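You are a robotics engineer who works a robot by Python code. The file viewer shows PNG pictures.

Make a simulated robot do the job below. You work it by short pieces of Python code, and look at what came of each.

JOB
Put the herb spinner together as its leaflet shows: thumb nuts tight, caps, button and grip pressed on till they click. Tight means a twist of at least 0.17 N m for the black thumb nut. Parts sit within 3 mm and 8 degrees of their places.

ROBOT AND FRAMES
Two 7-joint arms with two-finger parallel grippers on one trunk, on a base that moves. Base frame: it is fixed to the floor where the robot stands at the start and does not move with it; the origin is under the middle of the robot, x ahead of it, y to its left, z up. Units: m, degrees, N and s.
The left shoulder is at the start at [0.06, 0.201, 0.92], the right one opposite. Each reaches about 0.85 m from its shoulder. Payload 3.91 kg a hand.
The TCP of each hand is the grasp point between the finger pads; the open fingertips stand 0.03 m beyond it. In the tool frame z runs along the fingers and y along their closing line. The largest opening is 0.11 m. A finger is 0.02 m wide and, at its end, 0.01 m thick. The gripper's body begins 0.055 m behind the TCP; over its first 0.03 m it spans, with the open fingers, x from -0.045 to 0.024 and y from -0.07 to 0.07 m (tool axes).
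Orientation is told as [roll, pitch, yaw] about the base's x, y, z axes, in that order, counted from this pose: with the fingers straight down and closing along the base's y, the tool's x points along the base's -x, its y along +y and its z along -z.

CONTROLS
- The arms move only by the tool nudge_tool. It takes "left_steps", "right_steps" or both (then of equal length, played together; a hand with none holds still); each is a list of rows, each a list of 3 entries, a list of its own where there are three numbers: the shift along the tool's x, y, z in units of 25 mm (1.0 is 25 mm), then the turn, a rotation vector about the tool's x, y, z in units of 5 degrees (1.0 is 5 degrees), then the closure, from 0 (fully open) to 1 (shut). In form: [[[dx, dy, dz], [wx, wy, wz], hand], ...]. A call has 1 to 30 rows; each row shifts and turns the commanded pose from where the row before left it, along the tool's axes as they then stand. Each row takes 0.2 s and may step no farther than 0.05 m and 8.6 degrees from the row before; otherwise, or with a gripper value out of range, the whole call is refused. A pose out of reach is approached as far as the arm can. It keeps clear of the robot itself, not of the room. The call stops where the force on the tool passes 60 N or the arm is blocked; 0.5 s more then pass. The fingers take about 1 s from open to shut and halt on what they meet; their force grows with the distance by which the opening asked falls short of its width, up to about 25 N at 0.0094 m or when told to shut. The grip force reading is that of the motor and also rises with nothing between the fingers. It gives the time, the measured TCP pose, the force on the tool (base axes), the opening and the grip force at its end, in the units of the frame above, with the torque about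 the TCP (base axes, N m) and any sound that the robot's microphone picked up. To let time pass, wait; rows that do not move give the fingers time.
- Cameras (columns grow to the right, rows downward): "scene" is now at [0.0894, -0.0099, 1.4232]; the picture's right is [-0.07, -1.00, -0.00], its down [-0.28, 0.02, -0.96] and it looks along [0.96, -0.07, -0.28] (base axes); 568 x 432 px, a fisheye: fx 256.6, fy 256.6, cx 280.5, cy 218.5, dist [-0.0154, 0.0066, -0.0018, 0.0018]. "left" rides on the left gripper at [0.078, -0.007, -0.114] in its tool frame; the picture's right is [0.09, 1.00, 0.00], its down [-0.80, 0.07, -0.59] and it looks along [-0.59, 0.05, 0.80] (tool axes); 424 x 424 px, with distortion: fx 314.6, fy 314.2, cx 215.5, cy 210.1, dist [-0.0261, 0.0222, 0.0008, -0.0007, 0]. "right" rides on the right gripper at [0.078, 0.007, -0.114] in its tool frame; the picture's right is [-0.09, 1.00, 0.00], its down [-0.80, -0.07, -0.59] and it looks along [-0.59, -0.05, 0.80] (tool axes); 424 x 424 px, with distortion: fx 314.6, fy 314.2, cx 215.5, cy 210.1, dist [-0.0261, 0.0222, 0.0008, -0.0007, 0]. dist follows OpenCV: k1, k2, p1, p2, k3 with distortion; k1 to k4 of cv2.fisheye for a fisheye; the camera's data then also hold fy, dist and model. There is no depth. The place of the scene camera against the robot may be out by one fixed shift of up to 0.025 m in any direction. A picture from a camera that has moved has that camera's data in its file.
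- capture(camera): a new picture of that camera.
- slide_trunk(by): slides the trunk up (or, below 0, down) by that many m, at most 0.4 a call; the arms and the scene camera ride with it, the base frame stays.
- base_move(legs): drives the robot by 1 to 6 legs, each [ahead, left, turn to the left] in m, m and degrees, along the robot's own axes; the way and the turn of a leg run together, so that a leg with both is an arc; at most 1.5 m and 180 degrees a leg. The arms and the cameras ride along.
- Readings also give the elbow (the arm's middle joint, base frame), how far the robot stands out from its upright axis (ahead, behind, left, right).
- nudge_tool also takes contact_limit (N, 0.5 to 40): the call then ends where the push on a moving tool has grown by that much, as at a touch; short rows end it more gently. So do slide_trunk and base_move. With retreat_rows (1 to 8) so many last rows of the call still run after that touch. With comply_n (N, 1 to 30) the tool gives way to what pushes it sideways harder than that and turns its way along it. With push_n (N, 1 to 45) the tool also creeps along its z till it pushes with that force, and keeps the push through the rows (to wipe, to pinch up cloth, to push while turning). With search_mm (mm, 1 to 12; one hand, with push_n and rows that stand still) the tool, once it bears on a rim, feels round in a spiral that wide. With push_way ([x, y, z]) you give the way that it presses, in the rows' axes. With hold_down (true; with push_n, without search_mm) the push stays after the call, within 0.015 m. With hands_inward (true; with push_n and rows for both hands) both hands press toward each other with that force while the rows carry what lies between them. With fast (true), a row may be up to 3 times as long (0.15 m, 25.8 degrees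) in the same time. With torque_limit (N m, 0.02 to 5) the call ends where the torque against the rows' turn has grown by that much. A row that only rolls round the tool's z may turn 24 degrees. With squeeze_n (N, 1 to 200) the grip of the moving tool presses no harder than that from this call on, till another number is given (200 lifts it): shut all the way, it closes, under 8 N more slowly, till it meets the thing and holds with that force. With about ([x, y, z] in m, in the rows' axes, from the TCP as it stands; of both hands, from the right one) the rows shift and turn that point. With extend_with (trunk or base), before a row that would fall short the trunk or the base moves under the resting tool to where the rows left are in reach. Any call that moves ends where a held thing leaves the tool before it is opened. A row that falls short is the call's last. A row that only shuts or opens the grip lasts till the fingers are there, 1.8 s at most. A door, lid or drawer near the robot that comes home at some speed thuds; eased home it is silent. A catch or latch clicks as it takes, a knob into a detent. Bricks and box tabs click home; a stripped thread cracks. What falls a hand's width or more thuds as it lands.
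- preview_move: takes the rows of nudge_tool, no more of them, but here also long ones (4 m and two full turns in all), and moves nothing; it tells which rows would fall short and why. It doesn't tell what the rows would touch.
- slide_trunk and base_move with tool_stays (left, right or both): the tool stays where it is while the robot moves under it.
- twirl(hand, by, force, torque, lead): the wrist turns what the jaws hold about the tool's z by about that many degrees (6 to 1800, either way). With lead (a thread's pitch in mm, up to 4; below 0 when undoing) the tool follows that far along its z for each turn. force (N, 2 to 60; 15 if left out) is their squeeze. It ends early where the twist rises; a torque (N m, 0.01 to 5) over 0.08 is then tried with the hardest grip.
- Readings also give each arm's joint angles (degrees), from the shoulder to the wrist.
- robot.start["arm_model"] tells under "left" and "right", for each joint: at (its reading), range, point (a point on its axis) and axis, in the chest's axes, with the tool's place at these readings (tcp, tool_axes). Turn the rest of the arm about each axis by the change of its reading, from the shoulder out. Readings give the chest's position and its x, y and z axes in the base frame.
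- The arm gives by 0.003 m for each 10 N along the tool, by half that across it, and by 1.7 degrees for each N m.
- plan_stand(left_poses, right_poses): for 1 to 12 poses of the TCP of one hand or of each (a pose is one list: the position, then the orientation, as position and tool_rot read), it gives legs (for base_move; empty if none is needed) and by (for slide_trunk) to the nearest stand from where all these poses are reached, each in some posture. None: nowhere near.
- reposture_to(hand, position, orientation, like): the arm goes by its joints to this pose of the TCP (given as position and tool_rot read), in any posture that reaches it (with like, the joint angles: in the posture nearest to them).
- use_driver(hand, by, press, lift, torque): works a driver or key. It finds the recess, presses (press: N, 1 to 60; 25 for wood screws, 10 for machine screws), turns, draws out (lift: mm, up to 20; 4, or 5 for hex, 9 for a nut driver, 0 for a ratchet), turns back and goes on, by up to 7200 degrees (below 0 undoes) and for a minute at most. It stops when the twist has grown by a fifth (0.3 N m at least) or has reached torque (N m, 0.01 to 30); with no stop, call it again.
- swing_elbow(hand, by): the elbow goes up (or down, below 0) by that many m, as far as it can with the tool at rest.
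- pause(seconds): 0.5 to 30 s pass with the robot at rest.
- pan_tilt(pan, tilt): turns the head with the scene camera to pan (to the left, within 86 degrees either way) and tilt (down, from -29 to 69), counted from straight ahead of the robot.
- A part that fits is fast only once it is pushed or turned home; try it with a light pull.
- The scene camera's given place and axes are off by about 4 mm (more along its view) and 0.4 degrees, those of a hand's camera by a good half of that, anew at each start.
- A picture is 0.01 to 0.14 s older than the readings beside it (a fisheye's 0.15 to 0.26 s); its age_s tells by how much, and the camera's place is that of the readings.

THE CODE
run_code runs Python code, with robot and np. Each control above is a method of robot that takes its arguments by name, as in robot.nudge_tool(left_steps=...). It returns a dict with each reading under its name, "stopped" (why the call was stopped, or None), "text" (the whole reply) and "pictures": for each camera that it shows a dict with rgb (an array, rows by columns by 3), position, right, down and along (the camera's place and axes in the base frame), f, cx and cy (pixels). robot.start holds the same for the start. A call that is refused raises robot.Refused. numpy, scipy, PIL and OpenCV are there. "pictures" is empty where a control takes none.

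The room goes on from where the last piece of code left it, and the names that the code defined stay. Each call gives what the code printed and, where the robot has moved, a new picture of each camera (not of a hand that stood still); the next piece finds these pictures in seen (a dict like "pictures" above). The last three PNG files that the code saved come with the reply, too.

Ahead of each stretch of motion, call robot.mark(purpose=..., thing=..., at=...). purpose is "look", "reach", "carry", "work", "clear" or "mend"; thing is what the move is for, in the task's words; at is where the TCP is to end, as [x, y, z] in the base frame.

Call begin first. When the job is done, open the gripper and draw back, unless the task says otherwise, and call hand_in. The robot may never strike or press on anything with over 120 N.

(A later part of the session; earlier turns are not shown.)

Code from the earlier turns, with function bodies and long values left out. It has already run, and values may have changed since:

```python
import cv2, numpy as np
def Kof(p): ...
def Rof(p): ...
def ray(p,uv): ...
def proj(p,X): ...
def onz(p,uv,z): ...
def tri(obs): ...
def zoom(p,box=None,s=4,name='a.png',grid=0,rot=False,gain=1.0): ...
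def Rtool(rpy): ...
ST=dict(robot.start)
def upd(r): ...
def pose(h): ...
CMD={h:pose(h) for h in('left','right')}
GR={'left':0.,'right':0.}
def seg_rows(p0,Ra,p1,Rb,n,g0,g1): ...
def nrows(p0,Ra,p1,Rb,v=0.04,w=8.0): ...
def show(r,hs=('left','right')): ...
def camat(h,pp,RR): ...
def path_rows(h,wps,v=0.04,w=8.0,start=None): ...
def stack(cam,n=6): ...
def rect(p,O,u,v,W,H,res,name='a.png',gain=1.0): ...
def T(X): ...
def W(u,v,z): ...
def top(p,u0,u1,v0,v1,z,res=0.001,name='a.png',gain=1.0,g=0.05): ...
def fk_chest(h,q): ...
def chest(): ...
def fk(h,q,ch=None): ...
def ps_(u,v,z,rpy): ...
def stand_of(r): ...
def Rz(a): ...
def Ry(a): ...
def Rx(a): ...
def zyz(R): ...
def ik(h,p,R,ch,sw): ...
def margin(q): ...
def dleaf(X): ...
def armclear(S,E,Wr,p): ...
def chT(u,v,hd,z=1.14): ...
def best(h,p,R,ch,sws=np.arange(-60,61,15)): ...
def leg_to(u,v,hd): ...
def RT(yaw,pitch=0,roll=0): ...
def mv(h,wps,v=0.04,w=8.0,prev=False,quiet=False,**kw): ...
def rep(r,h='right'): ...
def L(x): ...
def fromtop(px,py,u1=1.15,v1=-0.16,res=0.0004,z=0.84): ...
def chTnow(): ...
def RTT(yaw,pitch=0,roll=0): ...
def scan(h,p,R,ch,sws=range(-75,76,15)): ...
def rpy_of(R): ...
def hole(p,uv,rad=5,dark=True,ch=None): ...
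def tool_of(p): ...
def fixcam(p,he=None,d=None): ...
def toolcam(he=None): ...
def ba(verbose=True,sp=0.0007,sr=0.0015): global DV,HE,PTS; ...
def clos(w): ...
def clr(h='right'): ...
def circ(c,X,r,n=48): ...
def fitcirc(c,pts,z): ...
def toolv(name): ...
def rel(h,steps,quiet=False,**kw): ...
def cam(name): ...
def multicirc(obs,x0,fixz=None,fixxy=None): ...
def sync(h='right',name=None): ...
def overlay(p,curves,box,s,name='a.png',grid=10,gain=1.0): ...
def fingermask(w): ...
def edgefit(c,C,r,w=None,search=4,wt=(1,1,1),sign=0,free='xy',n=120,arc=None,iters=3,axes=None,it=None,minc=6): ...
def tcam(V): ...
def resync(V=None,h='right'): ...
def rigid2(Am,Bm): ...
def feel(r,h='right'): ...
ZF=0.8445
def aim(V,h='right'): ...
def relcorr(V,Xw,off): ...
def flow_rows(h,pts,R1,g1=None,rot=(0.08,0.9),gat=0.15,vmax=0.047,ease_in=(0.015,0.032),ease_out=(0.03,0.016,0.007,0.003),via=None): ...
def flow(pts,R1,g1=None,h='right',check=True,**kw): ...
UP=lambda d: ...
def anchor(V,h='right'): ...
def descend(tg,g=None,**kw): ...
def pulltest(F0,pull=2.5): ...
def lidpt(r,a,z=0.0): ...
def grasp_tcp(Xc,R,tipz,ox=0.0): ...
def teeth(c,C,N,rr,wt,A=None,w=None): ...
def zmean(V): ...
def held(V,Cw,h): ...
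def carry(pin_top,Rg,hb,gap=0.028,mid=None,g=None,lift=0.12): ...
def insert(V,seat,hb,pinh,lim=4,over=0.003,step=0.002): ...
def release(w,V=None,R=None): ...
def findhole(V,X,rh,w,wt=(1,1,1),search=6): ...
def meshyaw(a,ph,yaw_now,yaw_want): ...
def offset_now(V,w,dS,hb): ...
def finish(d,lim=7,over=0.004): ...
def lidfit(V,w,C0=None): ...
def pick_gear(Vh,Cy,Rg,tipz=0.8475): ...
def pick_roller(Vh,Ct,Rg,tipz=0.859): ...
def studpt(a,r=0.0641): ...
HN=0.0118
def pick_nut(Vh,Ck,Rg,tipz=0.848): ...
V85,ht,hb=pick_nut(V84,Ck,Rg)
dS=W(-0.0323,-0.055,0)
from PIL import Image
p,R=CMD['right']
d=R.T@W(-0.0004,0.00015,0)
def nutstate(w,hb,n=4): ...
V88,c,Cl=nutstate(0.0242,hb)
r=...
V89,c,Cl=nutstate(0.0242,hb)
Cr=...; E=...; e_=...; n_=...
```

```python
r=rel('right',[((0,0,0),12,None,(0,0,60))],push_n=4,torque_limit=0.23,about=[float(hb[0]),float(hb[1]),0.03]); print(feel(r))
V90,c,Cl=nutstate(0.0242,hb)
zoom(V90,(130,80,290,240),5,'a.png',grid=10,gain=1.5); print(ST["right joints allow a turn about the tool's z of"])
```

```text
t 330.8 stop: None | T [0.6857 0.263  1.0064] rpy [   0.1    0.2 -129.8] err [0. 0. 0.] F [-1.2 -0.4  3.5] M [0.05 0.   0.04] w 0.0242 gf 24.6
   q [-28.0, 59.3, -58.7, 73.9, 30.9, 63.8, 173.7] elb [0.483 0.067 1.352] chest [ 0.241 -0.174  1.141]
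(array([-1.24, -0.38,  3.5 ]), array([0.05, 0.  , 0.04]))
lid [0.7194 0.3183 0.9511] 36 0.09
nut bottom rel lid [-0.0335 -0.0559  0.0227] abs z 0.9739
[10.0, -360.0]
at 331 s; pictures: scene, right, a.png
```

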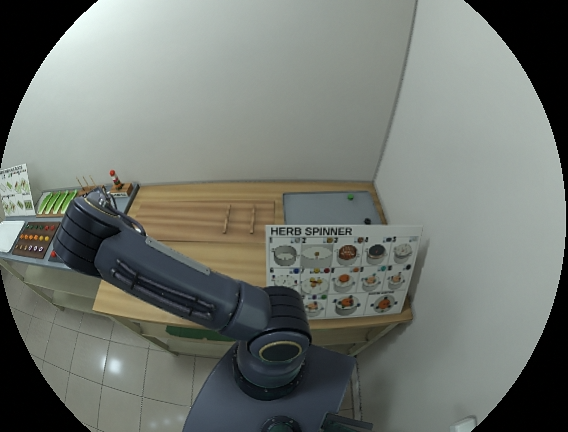

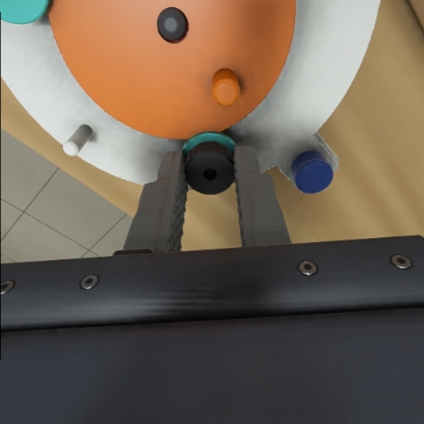

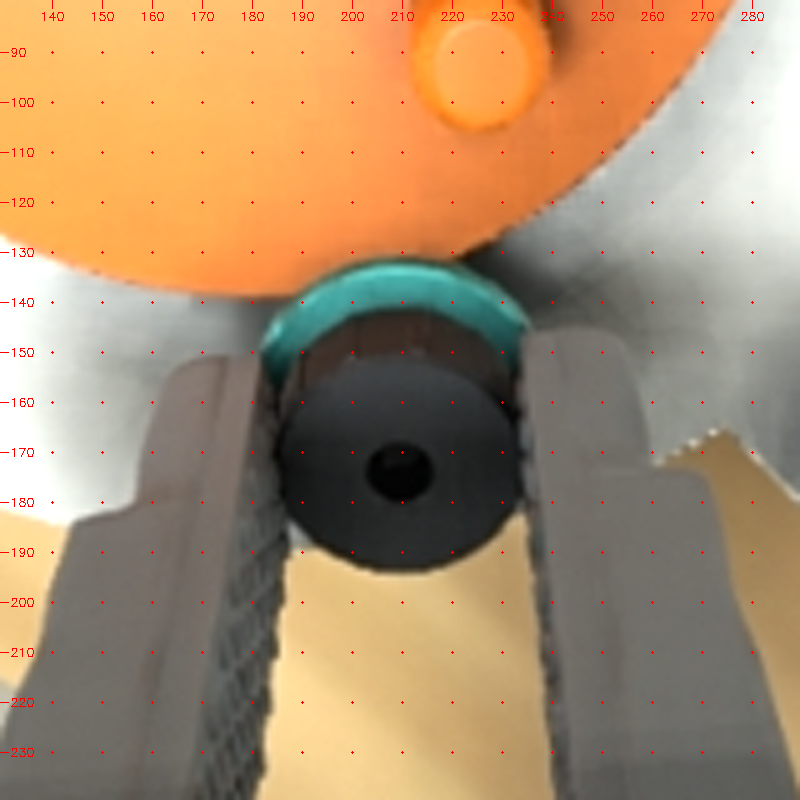

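```python
r=upd(robot.twirl(hand='right',by=540,force=15,torque=0.23,lead=1.5)); rep(r); print(r['text'][:700]); clr()
V91=stack('right',4); w=ST['right_grip_width']; c,Cl=lidfit(V91,w); pp,RR=tool_of(V91); print('tcp rel lid',T(pp-Cl))
zoom(V91,None,2,'a.png',gain=1.3)
```

```text
t 374.0 stop: None | T [0.6855 0.2631 1.0056] rpy [-0.3 -0.7 49.8] err [-0.2  0.  -0.8] F [ 0.5 -0.3  0.2] M [ 0.02  0.01 -0.01] w 0.0381 gf 0.1
   q [-7.7, 46.4, -16.2, 74.4, -10.2, 58.8, 19.6] elb [0.584 0.007 1.373] chest [ 0.241 -0.174  1.14 ]
   left_mean force : [-0.13, 0.03, -0.11]
   right_mean force : [-0.03, -0.16, -0.19]
   fingers rolled : 540.0
   strokes : 5
time: 374.0
left_position: [0.1363, 0.1837, 1.3921]
left_tool_rot: [0.2, 0.2, 50.8]
left_ft_force: [0.2, 0.5, 0.5]
left_mean force: [-0.13, 0.03, -0.11]
left_moment: [0.02, -0.01, -0.01]
left_grip_width: 0.11
left_grip_force: 0.1
left_joint angles: [-115.6, 16.4, -125.6, 72.7, -7.0, 113.0, -13.6]
left_elbow: [0.011, -0.0783, 1.4746]
right_position: [0.7323, 0.0537, 1.0056]
right_tool_rot: [-0.3, -0.7, 33.0]
right_ft_force: [0.4, -0.4, 0.2]
right_mean force: [-0.03, -0.16, -0.19]
right_moment: [0.02, 0.0, -0.01]
right_grip_width: 0.0381
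right_grip_force: 0.1
right_joint angles: [-7.7, 46.4, -16.2, 74.4, -10.2, 58.8, 19.6]
right_elbow: [0.5616, -0.1619, 1.3727]
trunk travel left (down, up): [-
   leaflet clearance 0.251 swivel 8 reach 0.518
lid [0.719  0.3182 0.9498] 56 0.31
tcp rel lid [-0.032  -0.0549  0.0558]
at 374 s; pictures: scene, right, a.png
```

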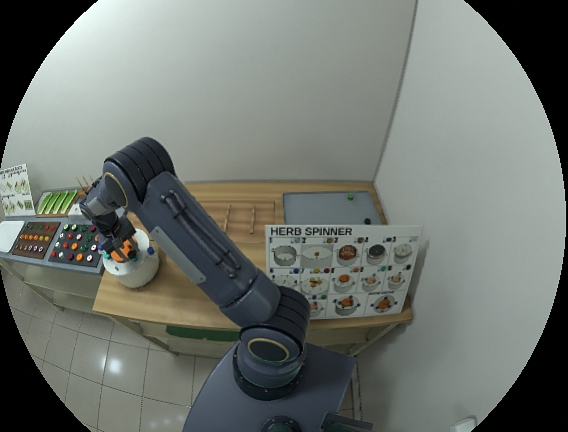

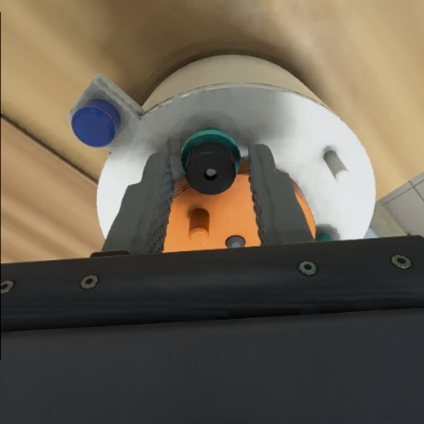

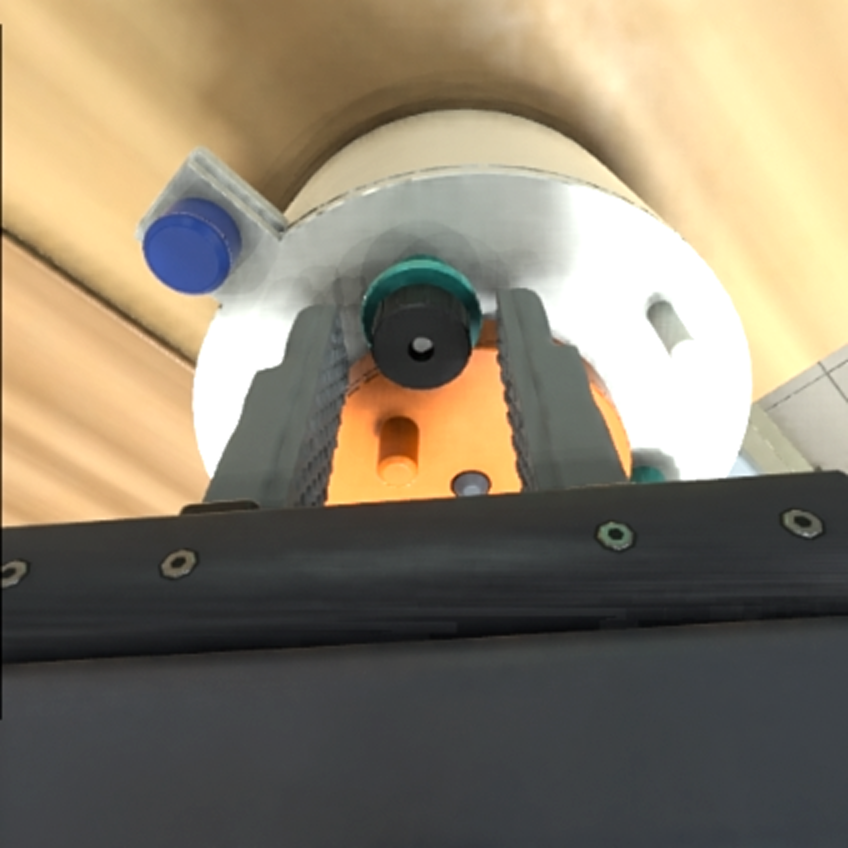

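```python
print(r['text'][700:])
ims=[zoom(Vx,(170,115,250,200),5,None,grid=10,gain=1.6) for Vx in (V88,V89,V90,V91)]
Image.fromarray(np.vstack([np.hstack(ims[:2]),np.hstack(ims[2:])])).save('a.png')
```

```text
0.585, 0.005]
robot x, y, heading: [0.1755, -0.2388, 51.0]
stands out: [0.622, 0.287, 0.369, 0.306]
chest position: [0.1809, -0.2363, 1.1395]
chest axes: [[0.6304, 0.7763, -0.0017], [-0.7763, 0.6304, 0.0], [0.001, 0.0013, 1.0]]
head pan, tilt: [-68.0, 49.9]
fingers rolled: 540.0
strokes: 5
at 374 s; pictures: a.png
```

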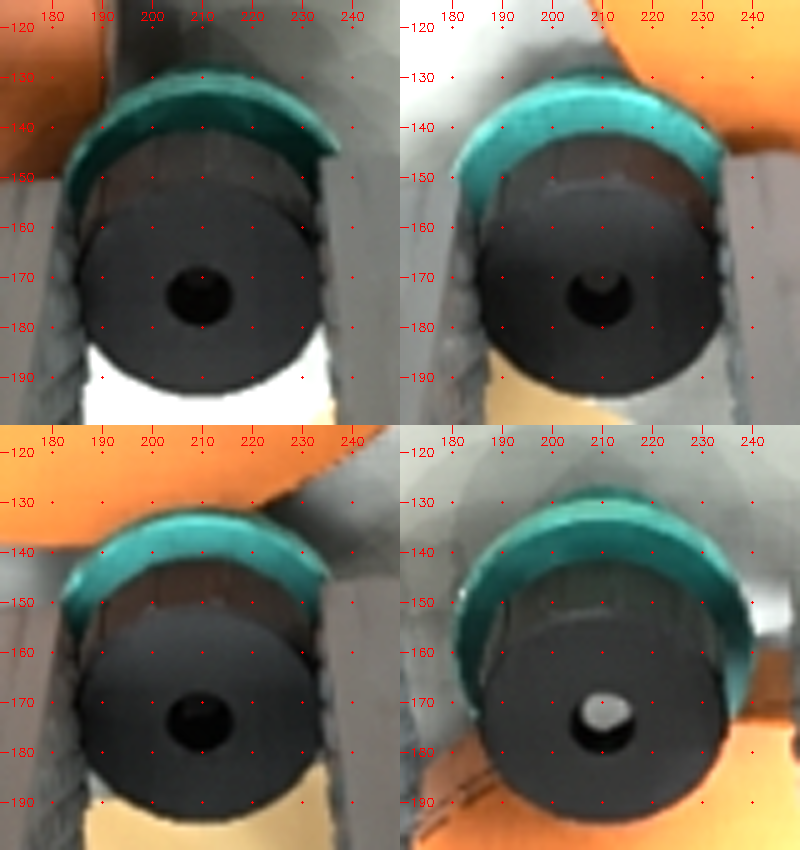

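```python
def nutgap(V,w,show=None):
    c,Cl=lidfit(V,w); pp,RR=tool_of(V)
    Xn=pp+RR@(hb-[0,0,HN]); Ch=findhole(V,Xn,0.0033,w,(1,1,1),3)
    Ct,rt,n_,e_,E=edgefit(c,Ch,0.0124,w,free='xyz',sign=1,search=2,arc=lambda E:(E[:,1]>178)); 
    # roller top circle, axis fixed by the nut's hole: solve height
    Cr,rr,n2,e2,E2=edgefit(c,Ch-UP(HN+0.002),0.016,w,free='xy',wt=(0,1,1),sign=0,search=2.5,arc=lambda E:(E[:,1]<156))
    uv=proj(c,Cr); zs=np.linspace(-0.02,-0.005,301); dd=[np.linalg.norm((onz(c,uv,Ch[2]+z)-Ch)[:2]) for z in zs]; k=int(np.argmin(dd))
    print('roller top under nut top by',round(-zs[k]*1000,2),'side',round(dd[k]*1000,2),n2,e2,'nut top rel lid',T(Ch-Cl))
    return zoom_ov(V,[circ(c,Cr,0.016),circ(c,Ch,0.0124),circ(c,Ch-UP(HN),0.0124),circ(c,Ch,0.0033,16)])
def zoom_ov(V,curves,box=(170,115,250,200),s=6,gain=1.6):
    im=zoom(V,box,s,None,10,gain=gain).copy()
    for cc in curves:
        for u,v in np.atleast_2d(cc): cv2.circle(im,(int(round((u-box[0]+.5)*s)),int(round((v-box[1]+.5)*s))),1,(255,255,0),-1)
    return im
ims=[nutgap(Vx,w_) for Vx,w_ in ((V88,0.0242),(V89,0.0242),(V90,0.0242),(V91,0.0381))]
Image.fromarray(np.vstack([np.hstack(ims[:2]),np.hstack(ims[2:])])).save('a.png')
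```

```text
lid [0.7201 0.3173 0.9499] 30 0.1
hole [0.6866 0.2626 0.9856] 0.00333 120 0.09
roller top under nut top by 13.3 side 0.95 35 0.12 nut top rel lid [-0.0335 -0.0546  0.0357]
lid [0.7202 0.3179 0.9501] 37 0.11
hole [0.6869 0.2617 0.9841] 0.00337 120 0.1
roller top under nut top by 13.95 side 0.02 23 0.39 nut top rel lid [-0.0333 -0.0562  0.034 ]
lid [0.7194 0.3183 0.9511] 36 0.09
hole [0.6859 0.2623 0.9857] 0.00335 120 0.09
roller top under nut top by 14.3 side 0.69 35 0.4 nut top rel lid [-0.0335 -0.056   0.0345]
lid [0.719  0.3182 0.9498] 56 0.31
hole [0.6877 0.2643 0.9836] 0.00314 79 0.08
roller top under nut top by 13.75 side 0.13 52 0.21 nut top rel lid [-0.0312 -0.0539  0.0337]
at 374 s; pictures: a.png
```

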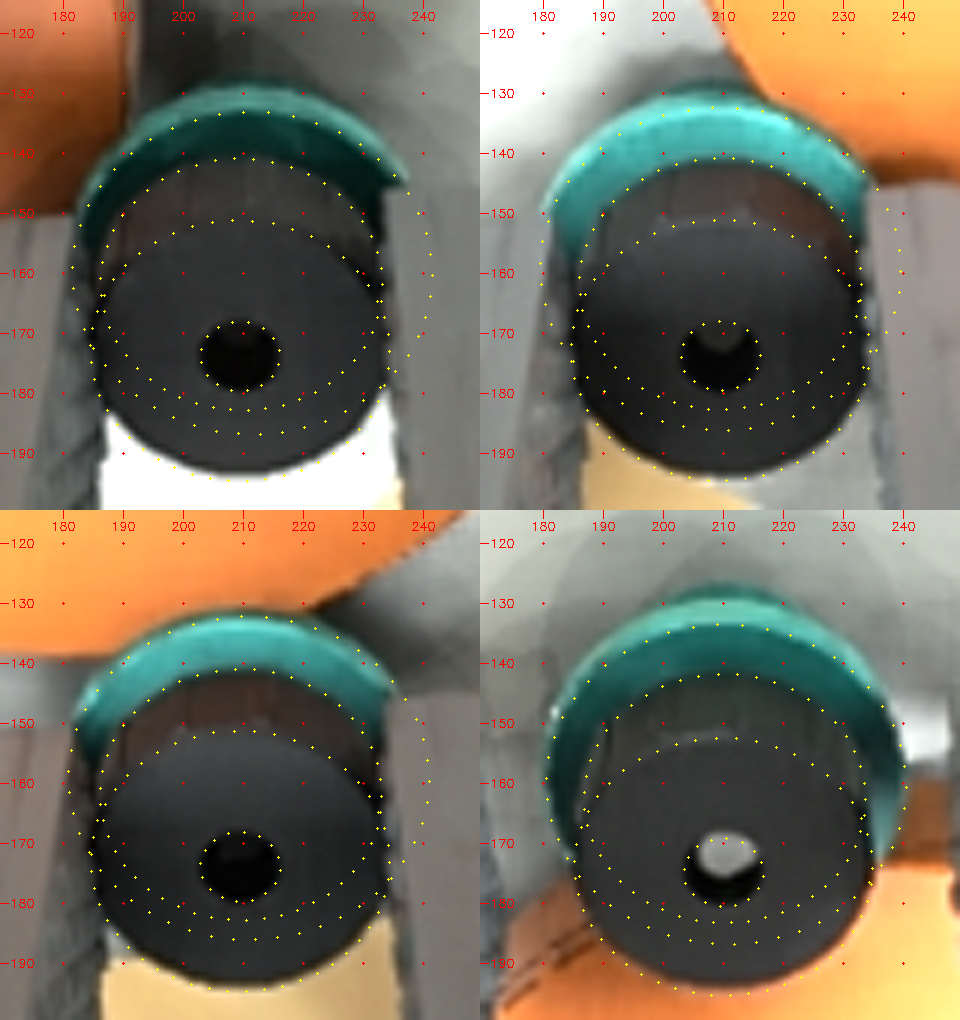

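```python
r=upd(robot.twirl(hand='right',by=1080,force=15,torque=0.23,lead=1.0)); rep(r); clr()
V92=stack('right',4); w=ST['right_grip_width']; c,Cl=lidfit(V92,w); pp,RR=tool_of(V92); print('tcp rel lid',T(pp-Cl))
zoom(V92,(130,80,290,240),5,'a.png',grid=10,gain=1.5)
```

```text
t 398.9 stop: the twist at the wrist rose to the torque asked for | T [0.6861 0.2638 1.0066] rpy [  0.    0.1 -48.9] err [0.4 0.7 0.2] F [ 0.3  0.1 -0.2] M [0.01 0.01 0.01] w 0.0377 gf 0.1
   q [-19.1, 51.4, -38.0, 73.5, 10.3, 59.8, 105.4] elb [0.537 0.036 1.367] chest [ 0.241 -0.174  1.14 ]
   left_mean force : [0.03, 0.05, -0.03]
   right_mean force : [0.35, -0.24, 0.15]
   fingers rolled : 277.0
   strokes : 4
   leaflet clearance 0.253 swivel -9 reach 0.521
lid [0.7194 0.3192 0.9491] 36 0.19
tcp rel lid [-0.0321 -0.0557  0.0554]
at 399 s; pictures: scene, right, a.png
```

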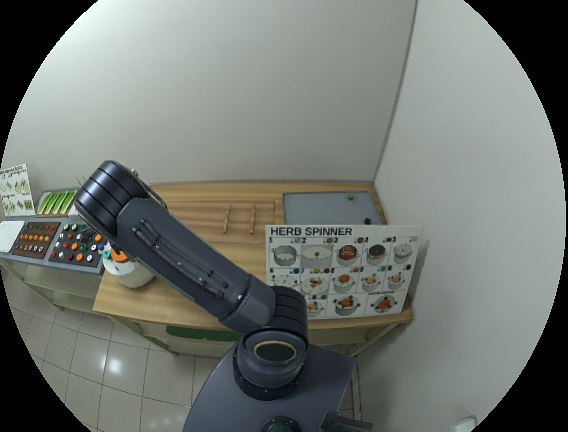

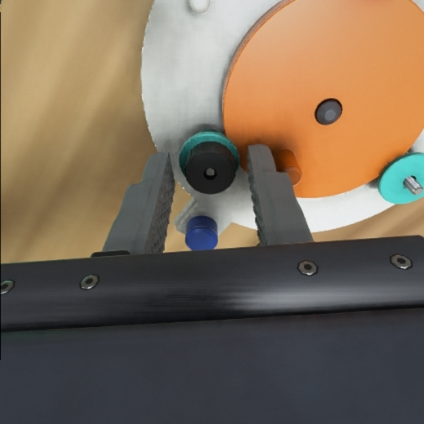

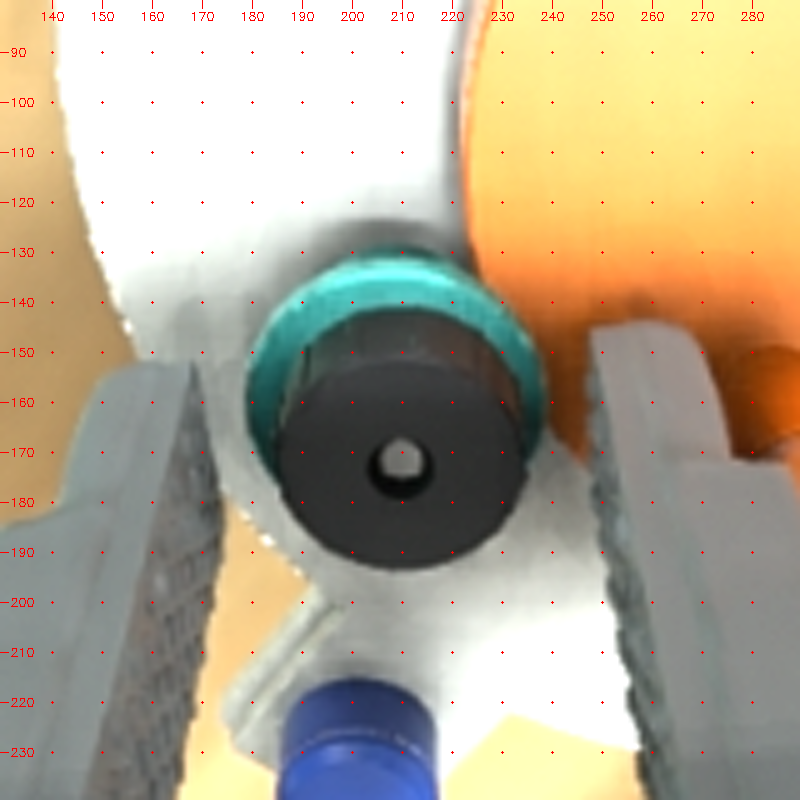

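```python
for Vx,w_,uv in ((V90,0.0242,(225.5,93.0)),):
    c_,Cl_=lidfit(Vx,w_); X=onz(c_,uv,Cl_[2]+0.039); d=T(X-Cl_); print('crank',d,np.degrees(np.arctan2(d[1],d[0])))
c_,Cl_=lidfit(V91,0.038); X=onz(c_,(198.6,234.5),Cl_[2]+0.039); d=T(X-Cl_); print('crank',d,np.degrees(np.arctan2(d[1],d[0])))
c_,Cl_=lidfit(V92,0.038); X=onz(c_,(289.5,174),Cl_[2]+0.039); d=T(X-Cl_); print('crank',d,np.degrees(np.arctan2(d[1],d[0])))
zoom(V92,(240,120,330,210),8,'a.png',grid=10,gain=1.2)
resync(V92); CMD['right']=(CMD['right'][0],RT(-48.9)); GR['right']=clos(0.038)
K2=W(0.9243,-0.5403,0.852); Rg=RT(-10); tg=grasp_tcp(K2,Rg,0.848,-0.0005); p=CMD['right'][0]
pts=[p+UP(0.09),W(0.87,-0.03,1.07),W(0.93,-0.38,1.03),tg+UP(0.10),tg+UP(0.04)]
rows,X,Rs,g=flow_rows('right',pts,Rg,clos(0.038)); print(len(rows)); print(robot.preview_move(right_steps=rows)['text'][:500])
```

```text
lid [0.7194 0.3183 0.9511] 36 0.09
crank [ 0.0003 -0.032   0.039 ] -89.52866975733461
lid [0.719  0.3182 0.9498] 56 0.31
crank [-0.0017 -0.034   0.039 ] -92.78503432425626
lid [0.7194 0.3192 0.9491] 35 0.18
crank [-0.0026 -0.0308  0.039 ] -94.85535513079374
25
every row is in reach
at 399 s; pictures: scene, a.png
```

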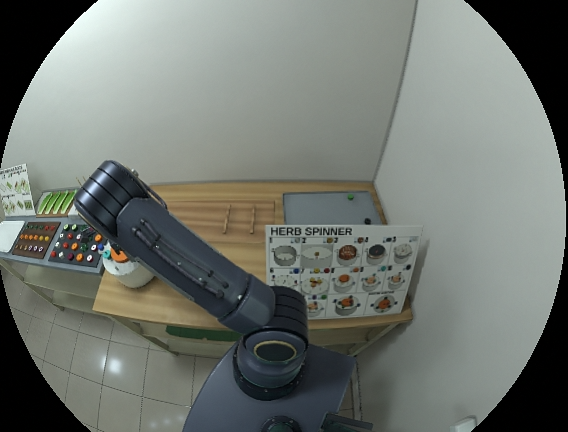

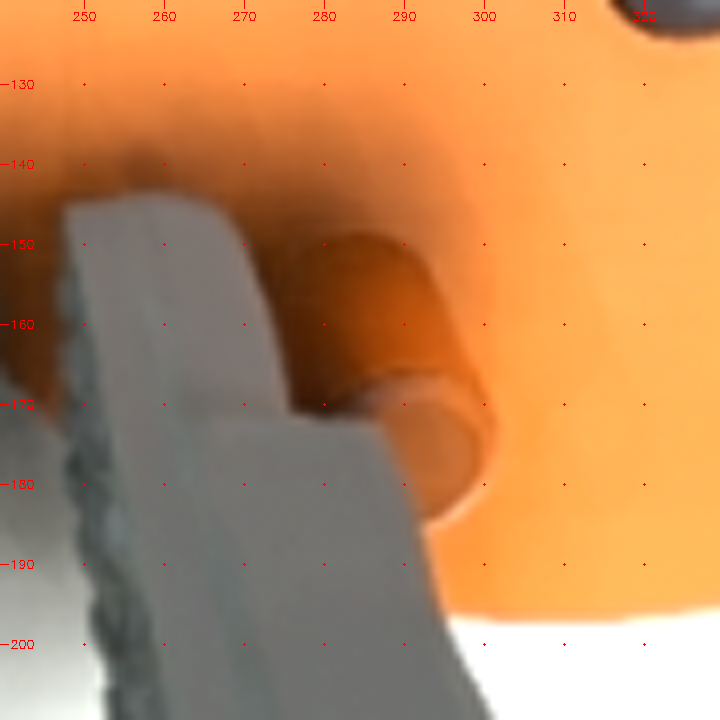

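```python
robot.mark(purpose='reach',thing='second black thumb nut',at=L(tg))
r=flow(pts,Rg,clos(0.038))
V93=stack('right',4); c=fixcam(V93)
overlay(V93,[circ(c,np.r_[K2[:2],ZF+HN],0.0124)],(0,0,424,300),2.5,'a.png',grid=0)
Ck=findhole(V93,np.r_[K2[:2],ZF+HN],0.0033,0.038,(1,1,1),6)
```

```text
t 404.9 stop: None | T [ 0.9227 -0.5406  0.9153] rpy [ 0.2  0.1 -9.9] err [-1.1 -0.4 -2.7] F [ 0.2 -0.8 -0.4] M [ 0.03 -0.03 -0.04] w 0.0377 gf 0.0
   q [91.6, 50.0, -30.2, 52.5, 32.4, 64.5, -40.4] elb [ 0.743 -0.325  1.256] chest [ 0.242 -0.177  1.14 ]
   leaflet clearance 0.138 swivel -29 reach 0.583
hole [ 0.926  -0.5402  0.8563] 0.00327 120 0.0
at 405 s; pictures: scene, right, a.png
```

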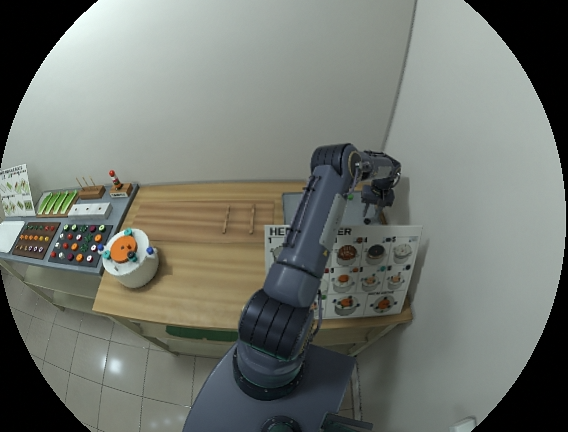

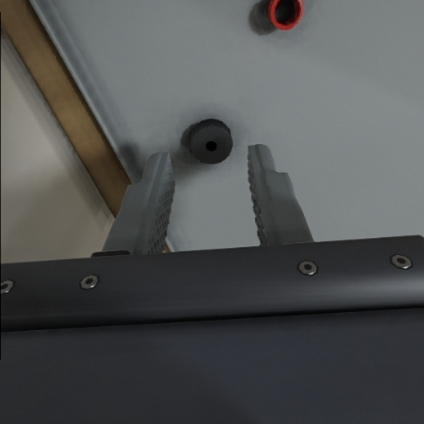

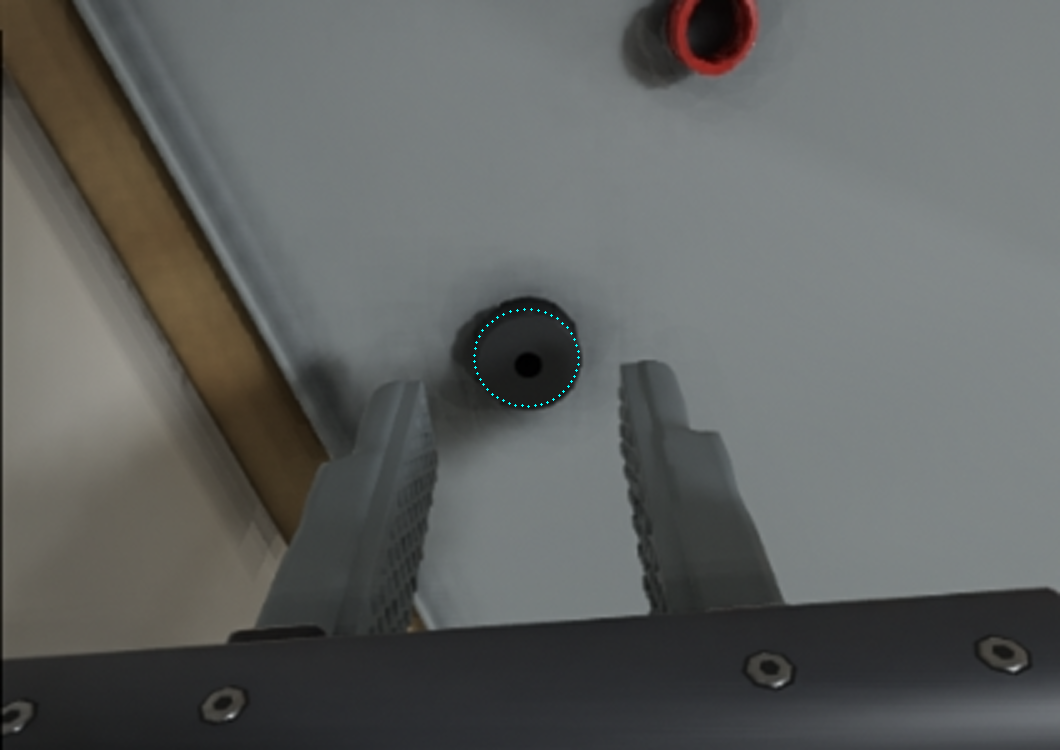

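```python
print(T(tool_of(V93)[0]))
V94,ht,hb=pick_nut(V93,Ck,Rg)
zoom(V94,(130,80,290,240),5,'a.png',grid=10,gain=1.8)
```

```text
[ 0.9236 -0.5404  0.9156]
t 407.0 stop: None | T [ 0.9229 -0.5396  0.878 ] rpy [ 0.3  0.2 -9.9] err [-2.6  0.6  0. ] F [-0.3 -0.3  0.3] M [-0.02 -0.02  0.01] w 0.0242 gf 25.0
   q [92.3, 54.2, -29.1, 50.8, 33.2, 62.0, -40.3] elb [ 0.746 -0.333  1.232] chest [ 0.242 -0.177  1.14 ]
   leaflet clearance 0.12 swivel -29 reach 0.587
hole [ 0.9243 -0.5406  0.8567] 0.00336 120 0.0
[-0.0007  0.      0.0219] [-0.0007 -0.      0.0337]
at 407 s; pictures: scene, right, a.png
```

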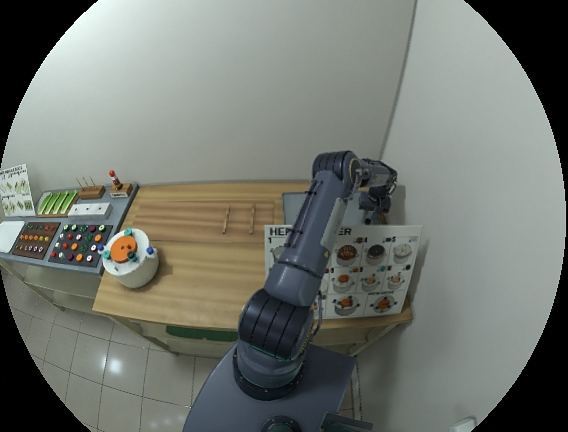

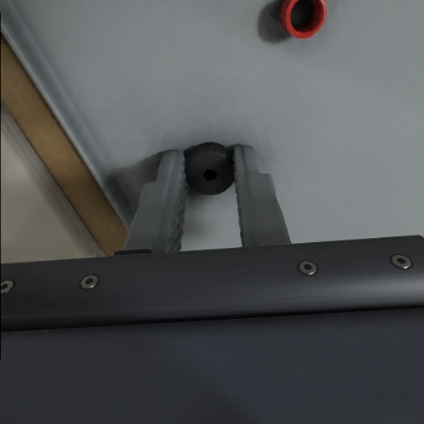

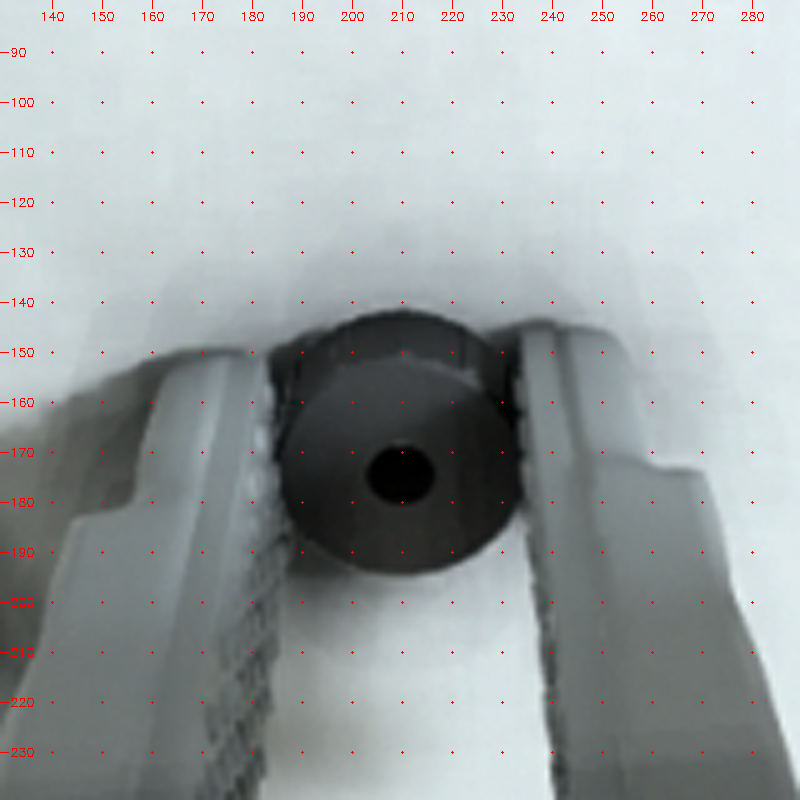

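```python
LIDC=W(0.7196,0.3183,0.9502)
dS=W(0.0644,-0.0007,0); Rg=RT(165); resync(V94); CMD['right']=(CMD['right'][0],RT(-10)); p=CMD['right'][0]
tg=LIDC+dS+UP(0.031+0.030)-Rg@hb
pts=[p+UP(0.11),W(0.93,-0.33,1.04),W(0.86,0.02,1.08),tg+W(0.004,-0.02,0.03),tg]
rows,X,Rs,g=flow_rows('right',pts,Rg); print(len(rows))
print([(round(T(x)[1],3),round(np.degrees(np.arctan2(*T(-R_[:,0])[[1,0]])))) for x,R_ in zip(X[:12],Rs[:12])])
robot.mark(purpose='carry',thing='second black thumb nut onto the back stud',at=L(tg-UP(0.037)))
r=flow(pts,Rg)
V95=stack('right',5); c,Cl=lidfit(V95,0.0242); S=Cl+dS
overlay(V95,[circ(c,S+UP(0.031),0.0028,24),circ(c,S+UP(0.022),0.016)],(170,90,250,200),8,'a.png'); print(proj(c,S+UP(0.031)))
```

```text
26
[(np.float64(-0.54), -10), (np.float64(-0.54), -10), (np.float64(-0.54), -10), (np.float64(-0.528), -2), (np.float64(-0.494), 6), (np.float64(-0.453), 14), (np.float64(-0.41), 22), (np.float64(-0.368), 30), (np.float64(-0.325), 39), (np.float64(-0.282), 47), (np.float64(-0.239), 55), (np.float64(-0.196), 63)]
t 413.2 stop: None | T [0.7867 0.3173 1.0488] rpy [ -0.4   0.1 165. ] err [ 1.9 -0.1  3.9] F [ 0.   0.2 -0.1] M [ 0.    0.02 -0.01] w 0.0241 gf 25.1
   q [7.7, 60.1, 3.8, 33.8, -23.4, 84.0, -101.2] elb [0.647 0.036 1.284] chest [ 0.242 -0.175  1.141]
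   leaflet clearance 0.221 swivel 24 reach 0.622
lid [0.7204 0.3181 0.9514] 63 0.28
[211.9003 139.1979]
at 413 s; pictures: scene, right, a.png
```

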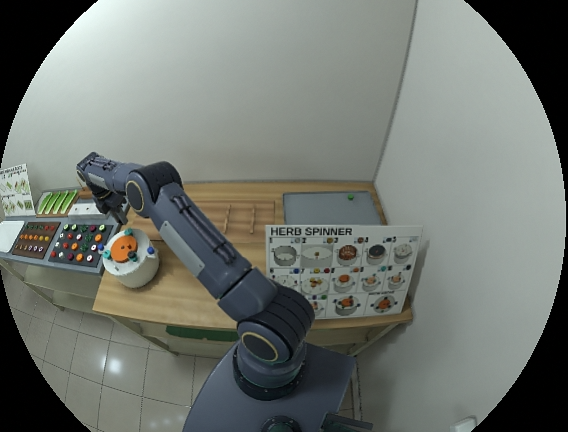

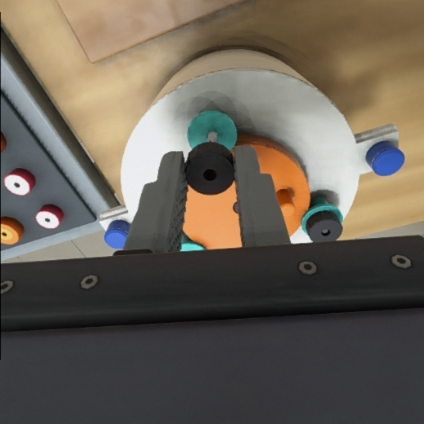

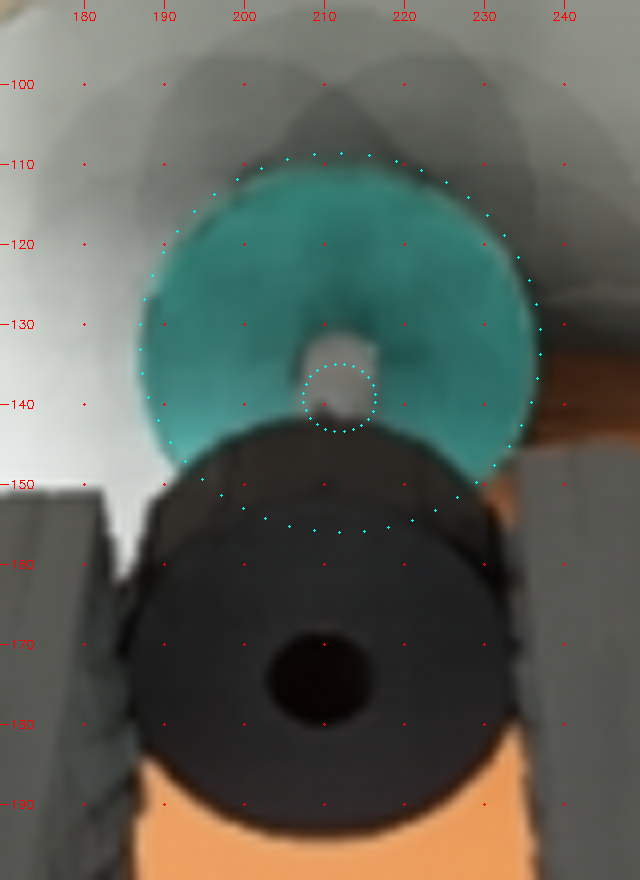

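```python
Sx=onz(c,(211.8,141.1),Cl[2]+0.031); print(T(Sx-Cl))
r,end=insert(V95,Sx-UP(0.007),hb,0.007,lim=3.5,over=0.003,step=0.0015)
V96,c,Cl=nutstate(0.0242,hb)
zoom(V96,(130,80,290,240),5,'a.png',grid=10,gain=1.5)
```

```text
[ 0.0632 -0.0002  0.031 ]
corr [ -2.2875  -0.0077 -40.218 ]
t 415.9 stop: stopped in row 6 (right hand): the force on the tool changed by as much as was asked; the commanded pose now lies on the row's line, as far along as the tool got | T [0.7851 0.3186 1.0143] rpy [ -0.4   0.  165. ] err [0. 0. 0.] F [-1.2 -0.3 -1.6] M [ 0.    0.05 -0.01] w 0.0241 gf 25.0
   q [8.8, 61.5, 3.7, 37.3, -23.5, 79.2, -100.4] elb [0.652 0.038 1.275] chest [ 0.242 -0.174  1.141]
   stopped in row 6 (right hand) : the force on the tool changed by as much as was asked; the commanded pose now lies on the row's line, as far along as the tool got
short of the seat by 9.6 mm (array([-1.18, -0.25, -1.6 ]), array([ 0.  ,  0.05, -0.01]))
lid [0.7199 0.3197 0.9503] 62 0.26
nut bottom rel lid [ 0.0635 -0.0007  0.0296] abs z 0.9798
at 416 s; pictures: scene, right, a.png
```

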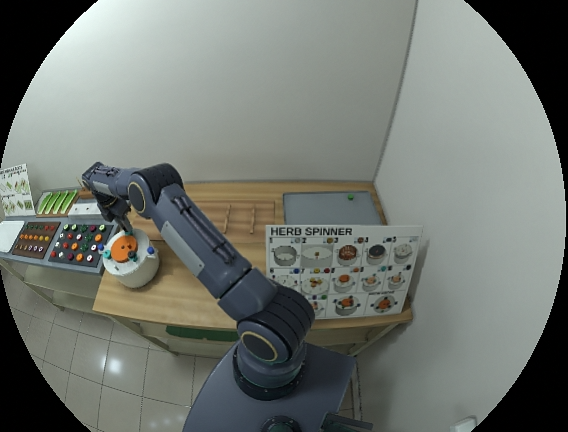

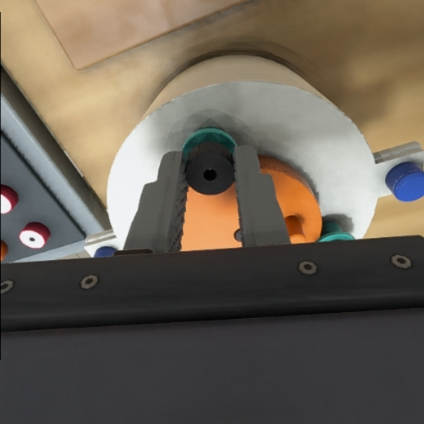

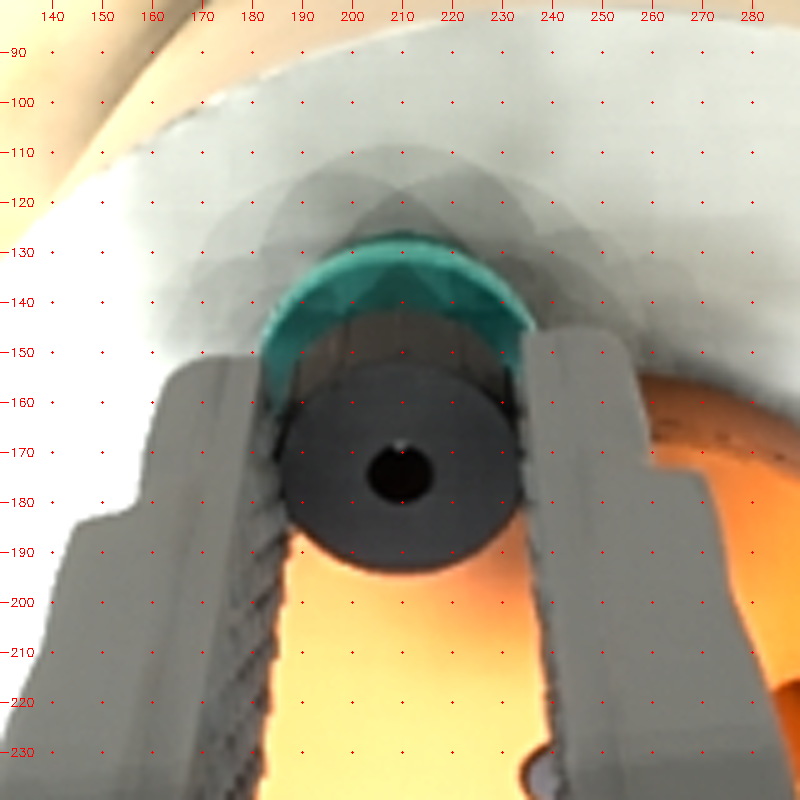

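```python
robot.mark(purpose='work',thing='screw the second black thumb nut tight',at=L(pose('right')[0]-UP(0.008)))
p,R=CMD['right']; d=R.T@W(-0.0004,0,0)
r=rel('right',[(d,1),((0,0,0),7)],push_n=4); print(feel(r))
V97,c,Cl=nutstate(0.0242,hb)
zoom(V97,(130,80,290,240),5,'a.png',grid=10,gain=1.5); print(ST["right joints allow a turn about the tool's z of"])
```

```text
t 417.7 stop: None | T [0.7839 0.3168 1.0076] rpy [ -0.3   0.  164.9] err [0. 0. 0.] F [ 0.5 -0.4  3.2] M [-0.    0.01  0.01] w 0.0241 gf 25.1
   q [9.0, 61.8, 3.6, 37.8, -23.5, 78.5, -100.3] elb [0.654 0.038 1.272] chest [ 0.241 -0.175  1.141]
   left_mean force : [-0.07, -0.13, -0.07]
   right_mean force : [0.16, 0.41, 2.0]
(array([0.03, 0.44, 2.  ]), array([-0.  ,  0.01,  0.01]))
lid [0.7206 0.3184 0.9506] 60 0.31
nut bottom rel lid [ 0.063  -0.0002  0.0236] abs z 0.9742
[290.0, -80.0]
at 418 s; pictures: scene, right, a.png
```

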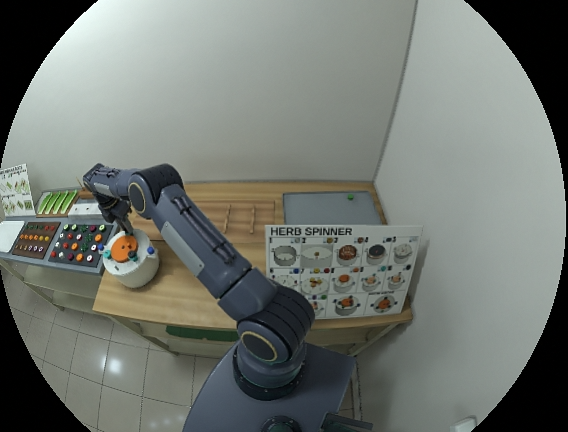

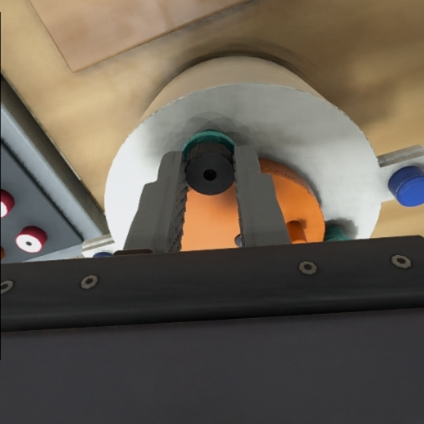

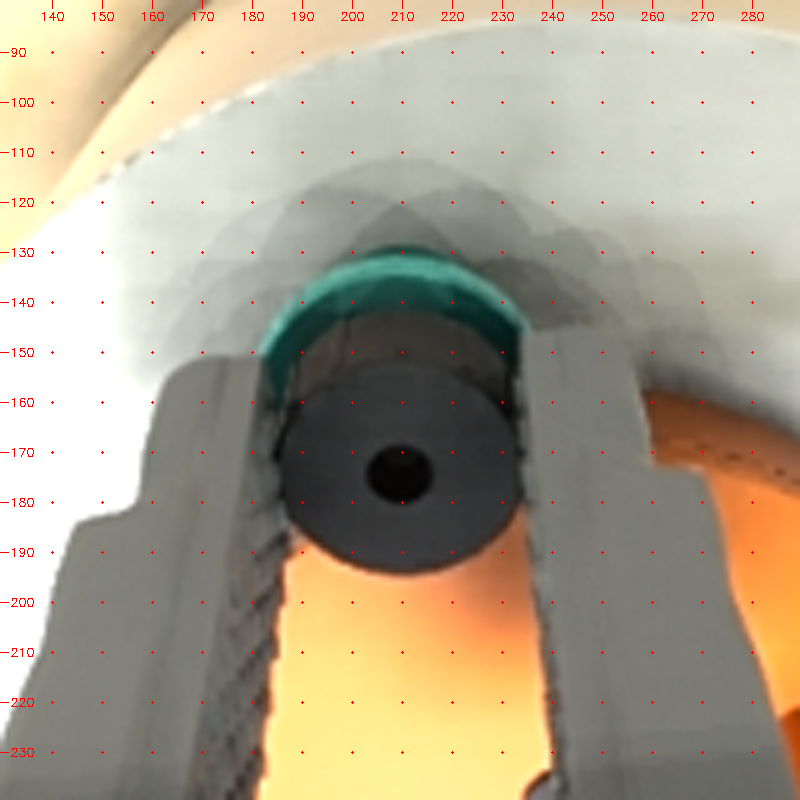

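```python
r=rel('right',[((0,0,0),9,None,(0,0,171)),((0,0,0),4,None,(0,0,76))],push_n=4,torque_limit=0.12,about=[float(hb[0]),float(hb[1]),0.03]); print(feel(r))
V98,c,Cl=nutstate(0.0242,hb)
assert r['stopped'] is None
r=upd(robot.twirl(hand='right',by=1200,force=15,torque=0.25,lead=1.0)); rep(r); clr()
V99=stack('right',4); w=ST['right_grip_width']; c,Cl=lidfit(V99,w); pp,RR=tool_of(V99); print('tcp rel lid',T(pp-Cl))
zoom(V99,(130,80,290,240),5,'a.png',grid=10,gain=1.5)
```

```text
t 420.7 stop: None | T [0.783  0.3175 1.0066] rpy [  0.    0.2 -81.9] err [0. 0. 0.] F [1.1 0.6 2.7] M [-0.08  0.07  0.05] w 0.0241 gf 24.7
   q [-2.0, 64.6, -33.1, 37.6, 10.4, 77.3, 135.3] elb [0.602 0.068 1.279] chest [ 0.241 -0.175  1.141]
(array([1.06, 0.63, 2.7 ]), array([-0.08,  0.07,  0.05]))
lid [0.7198 0.3204 0.9512] 32 0.18
nut bottom rel lid [ 0.0644 -0.0038  0.0222] abs z 0.9734
t 488.7 stop: None | T [0.7835 0.3159 1.0053] rpy [  -0.3    0.3 -102.3] err [ 0.6 -1.5 -1.3] F [ 0.   0.3 -0.2] M [ 0.    0.   -0.01] w 0.0379 gf 0.1
   q [-2.5, 64.4, -34.3, 38.6, 11.8, 76.6, 155.2] elb [0.6   0.068 1.282] chest [ 0.242 -0.174  1.141]
   left_mean force : [0.01, -0.27, 0.04]
   right_mean force : [-0.12, 0.12, -0.05]
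   fingers rolled : 1100.0
   strokes : 7
   leaflet clearance 0.24 swivel -11 reach 0.614
lid [0.7203 0.3199 0.9509] 31 0.18
tcp rel lid [ 0.064  -0.0027  0.0553]
at 489 s; pictures: scene, right, a.png
```

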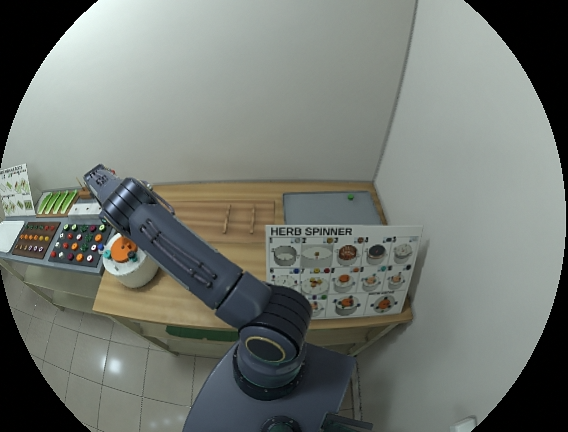

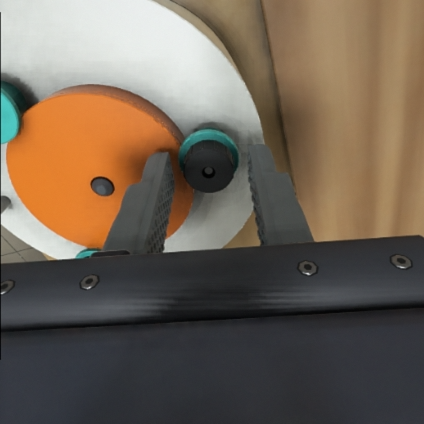

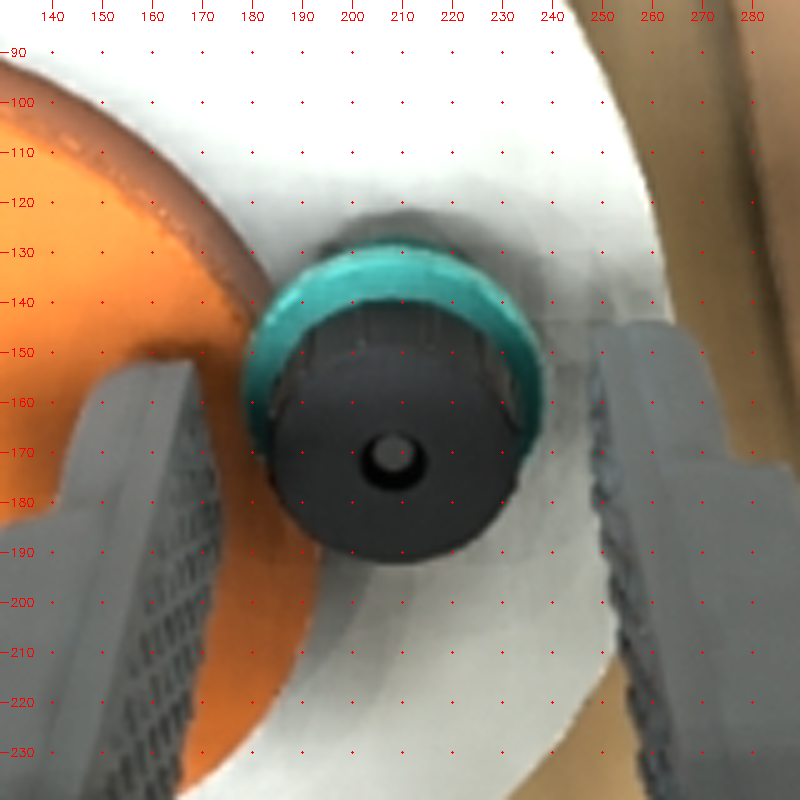

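```python
r=upd(robot.twirl(hand='right',by=400,force=15,torque=0.25,lead=1.0)); rep(r); clr()
V100=stack('right',4); w=ST['right_grip_width']; c,Cl=lidfit(V100,w); pp,RR=tool_of(V100); print('tcp rel lid',T(pp-Cl))
zoom(V100,(130,80,290,240),5,'a.png',grid=10,gain=1.5)
```

```text
t 509.1 stop: the twist at the wrist rose to the torque asked for | T [0.7822 0.3171 1.0056] rpy [ 0.3 -0.3 28.1] err [-0.7 -0.3 -1. ] F [ 0.8  1.  -0.4] M [ 0.02 -0.    0.02] w 0.0374 gf 0.0
   q [3.1, 62.0, -14.5, 38.9, -7.1, 76.0, 31.4] elb [0.629 0.052 1.285] chest [ 0.242 -0.174  1.141]
   left_mean force : [-0.14, 0.16, -0.04]
   right_mean force : [-0.24, 0.15, -0.14]
   fingers rolled : 46.0
   strokes : 2
   leaflet clearance 0.23 swivel 7 reach 0.613
lid [0.7201 0.3189 0.9513] 36 0.11
tcp rel lid [ 0.0642 -0.0011  0.0549]
at 509 s; pictures: scene, right, a.png
```

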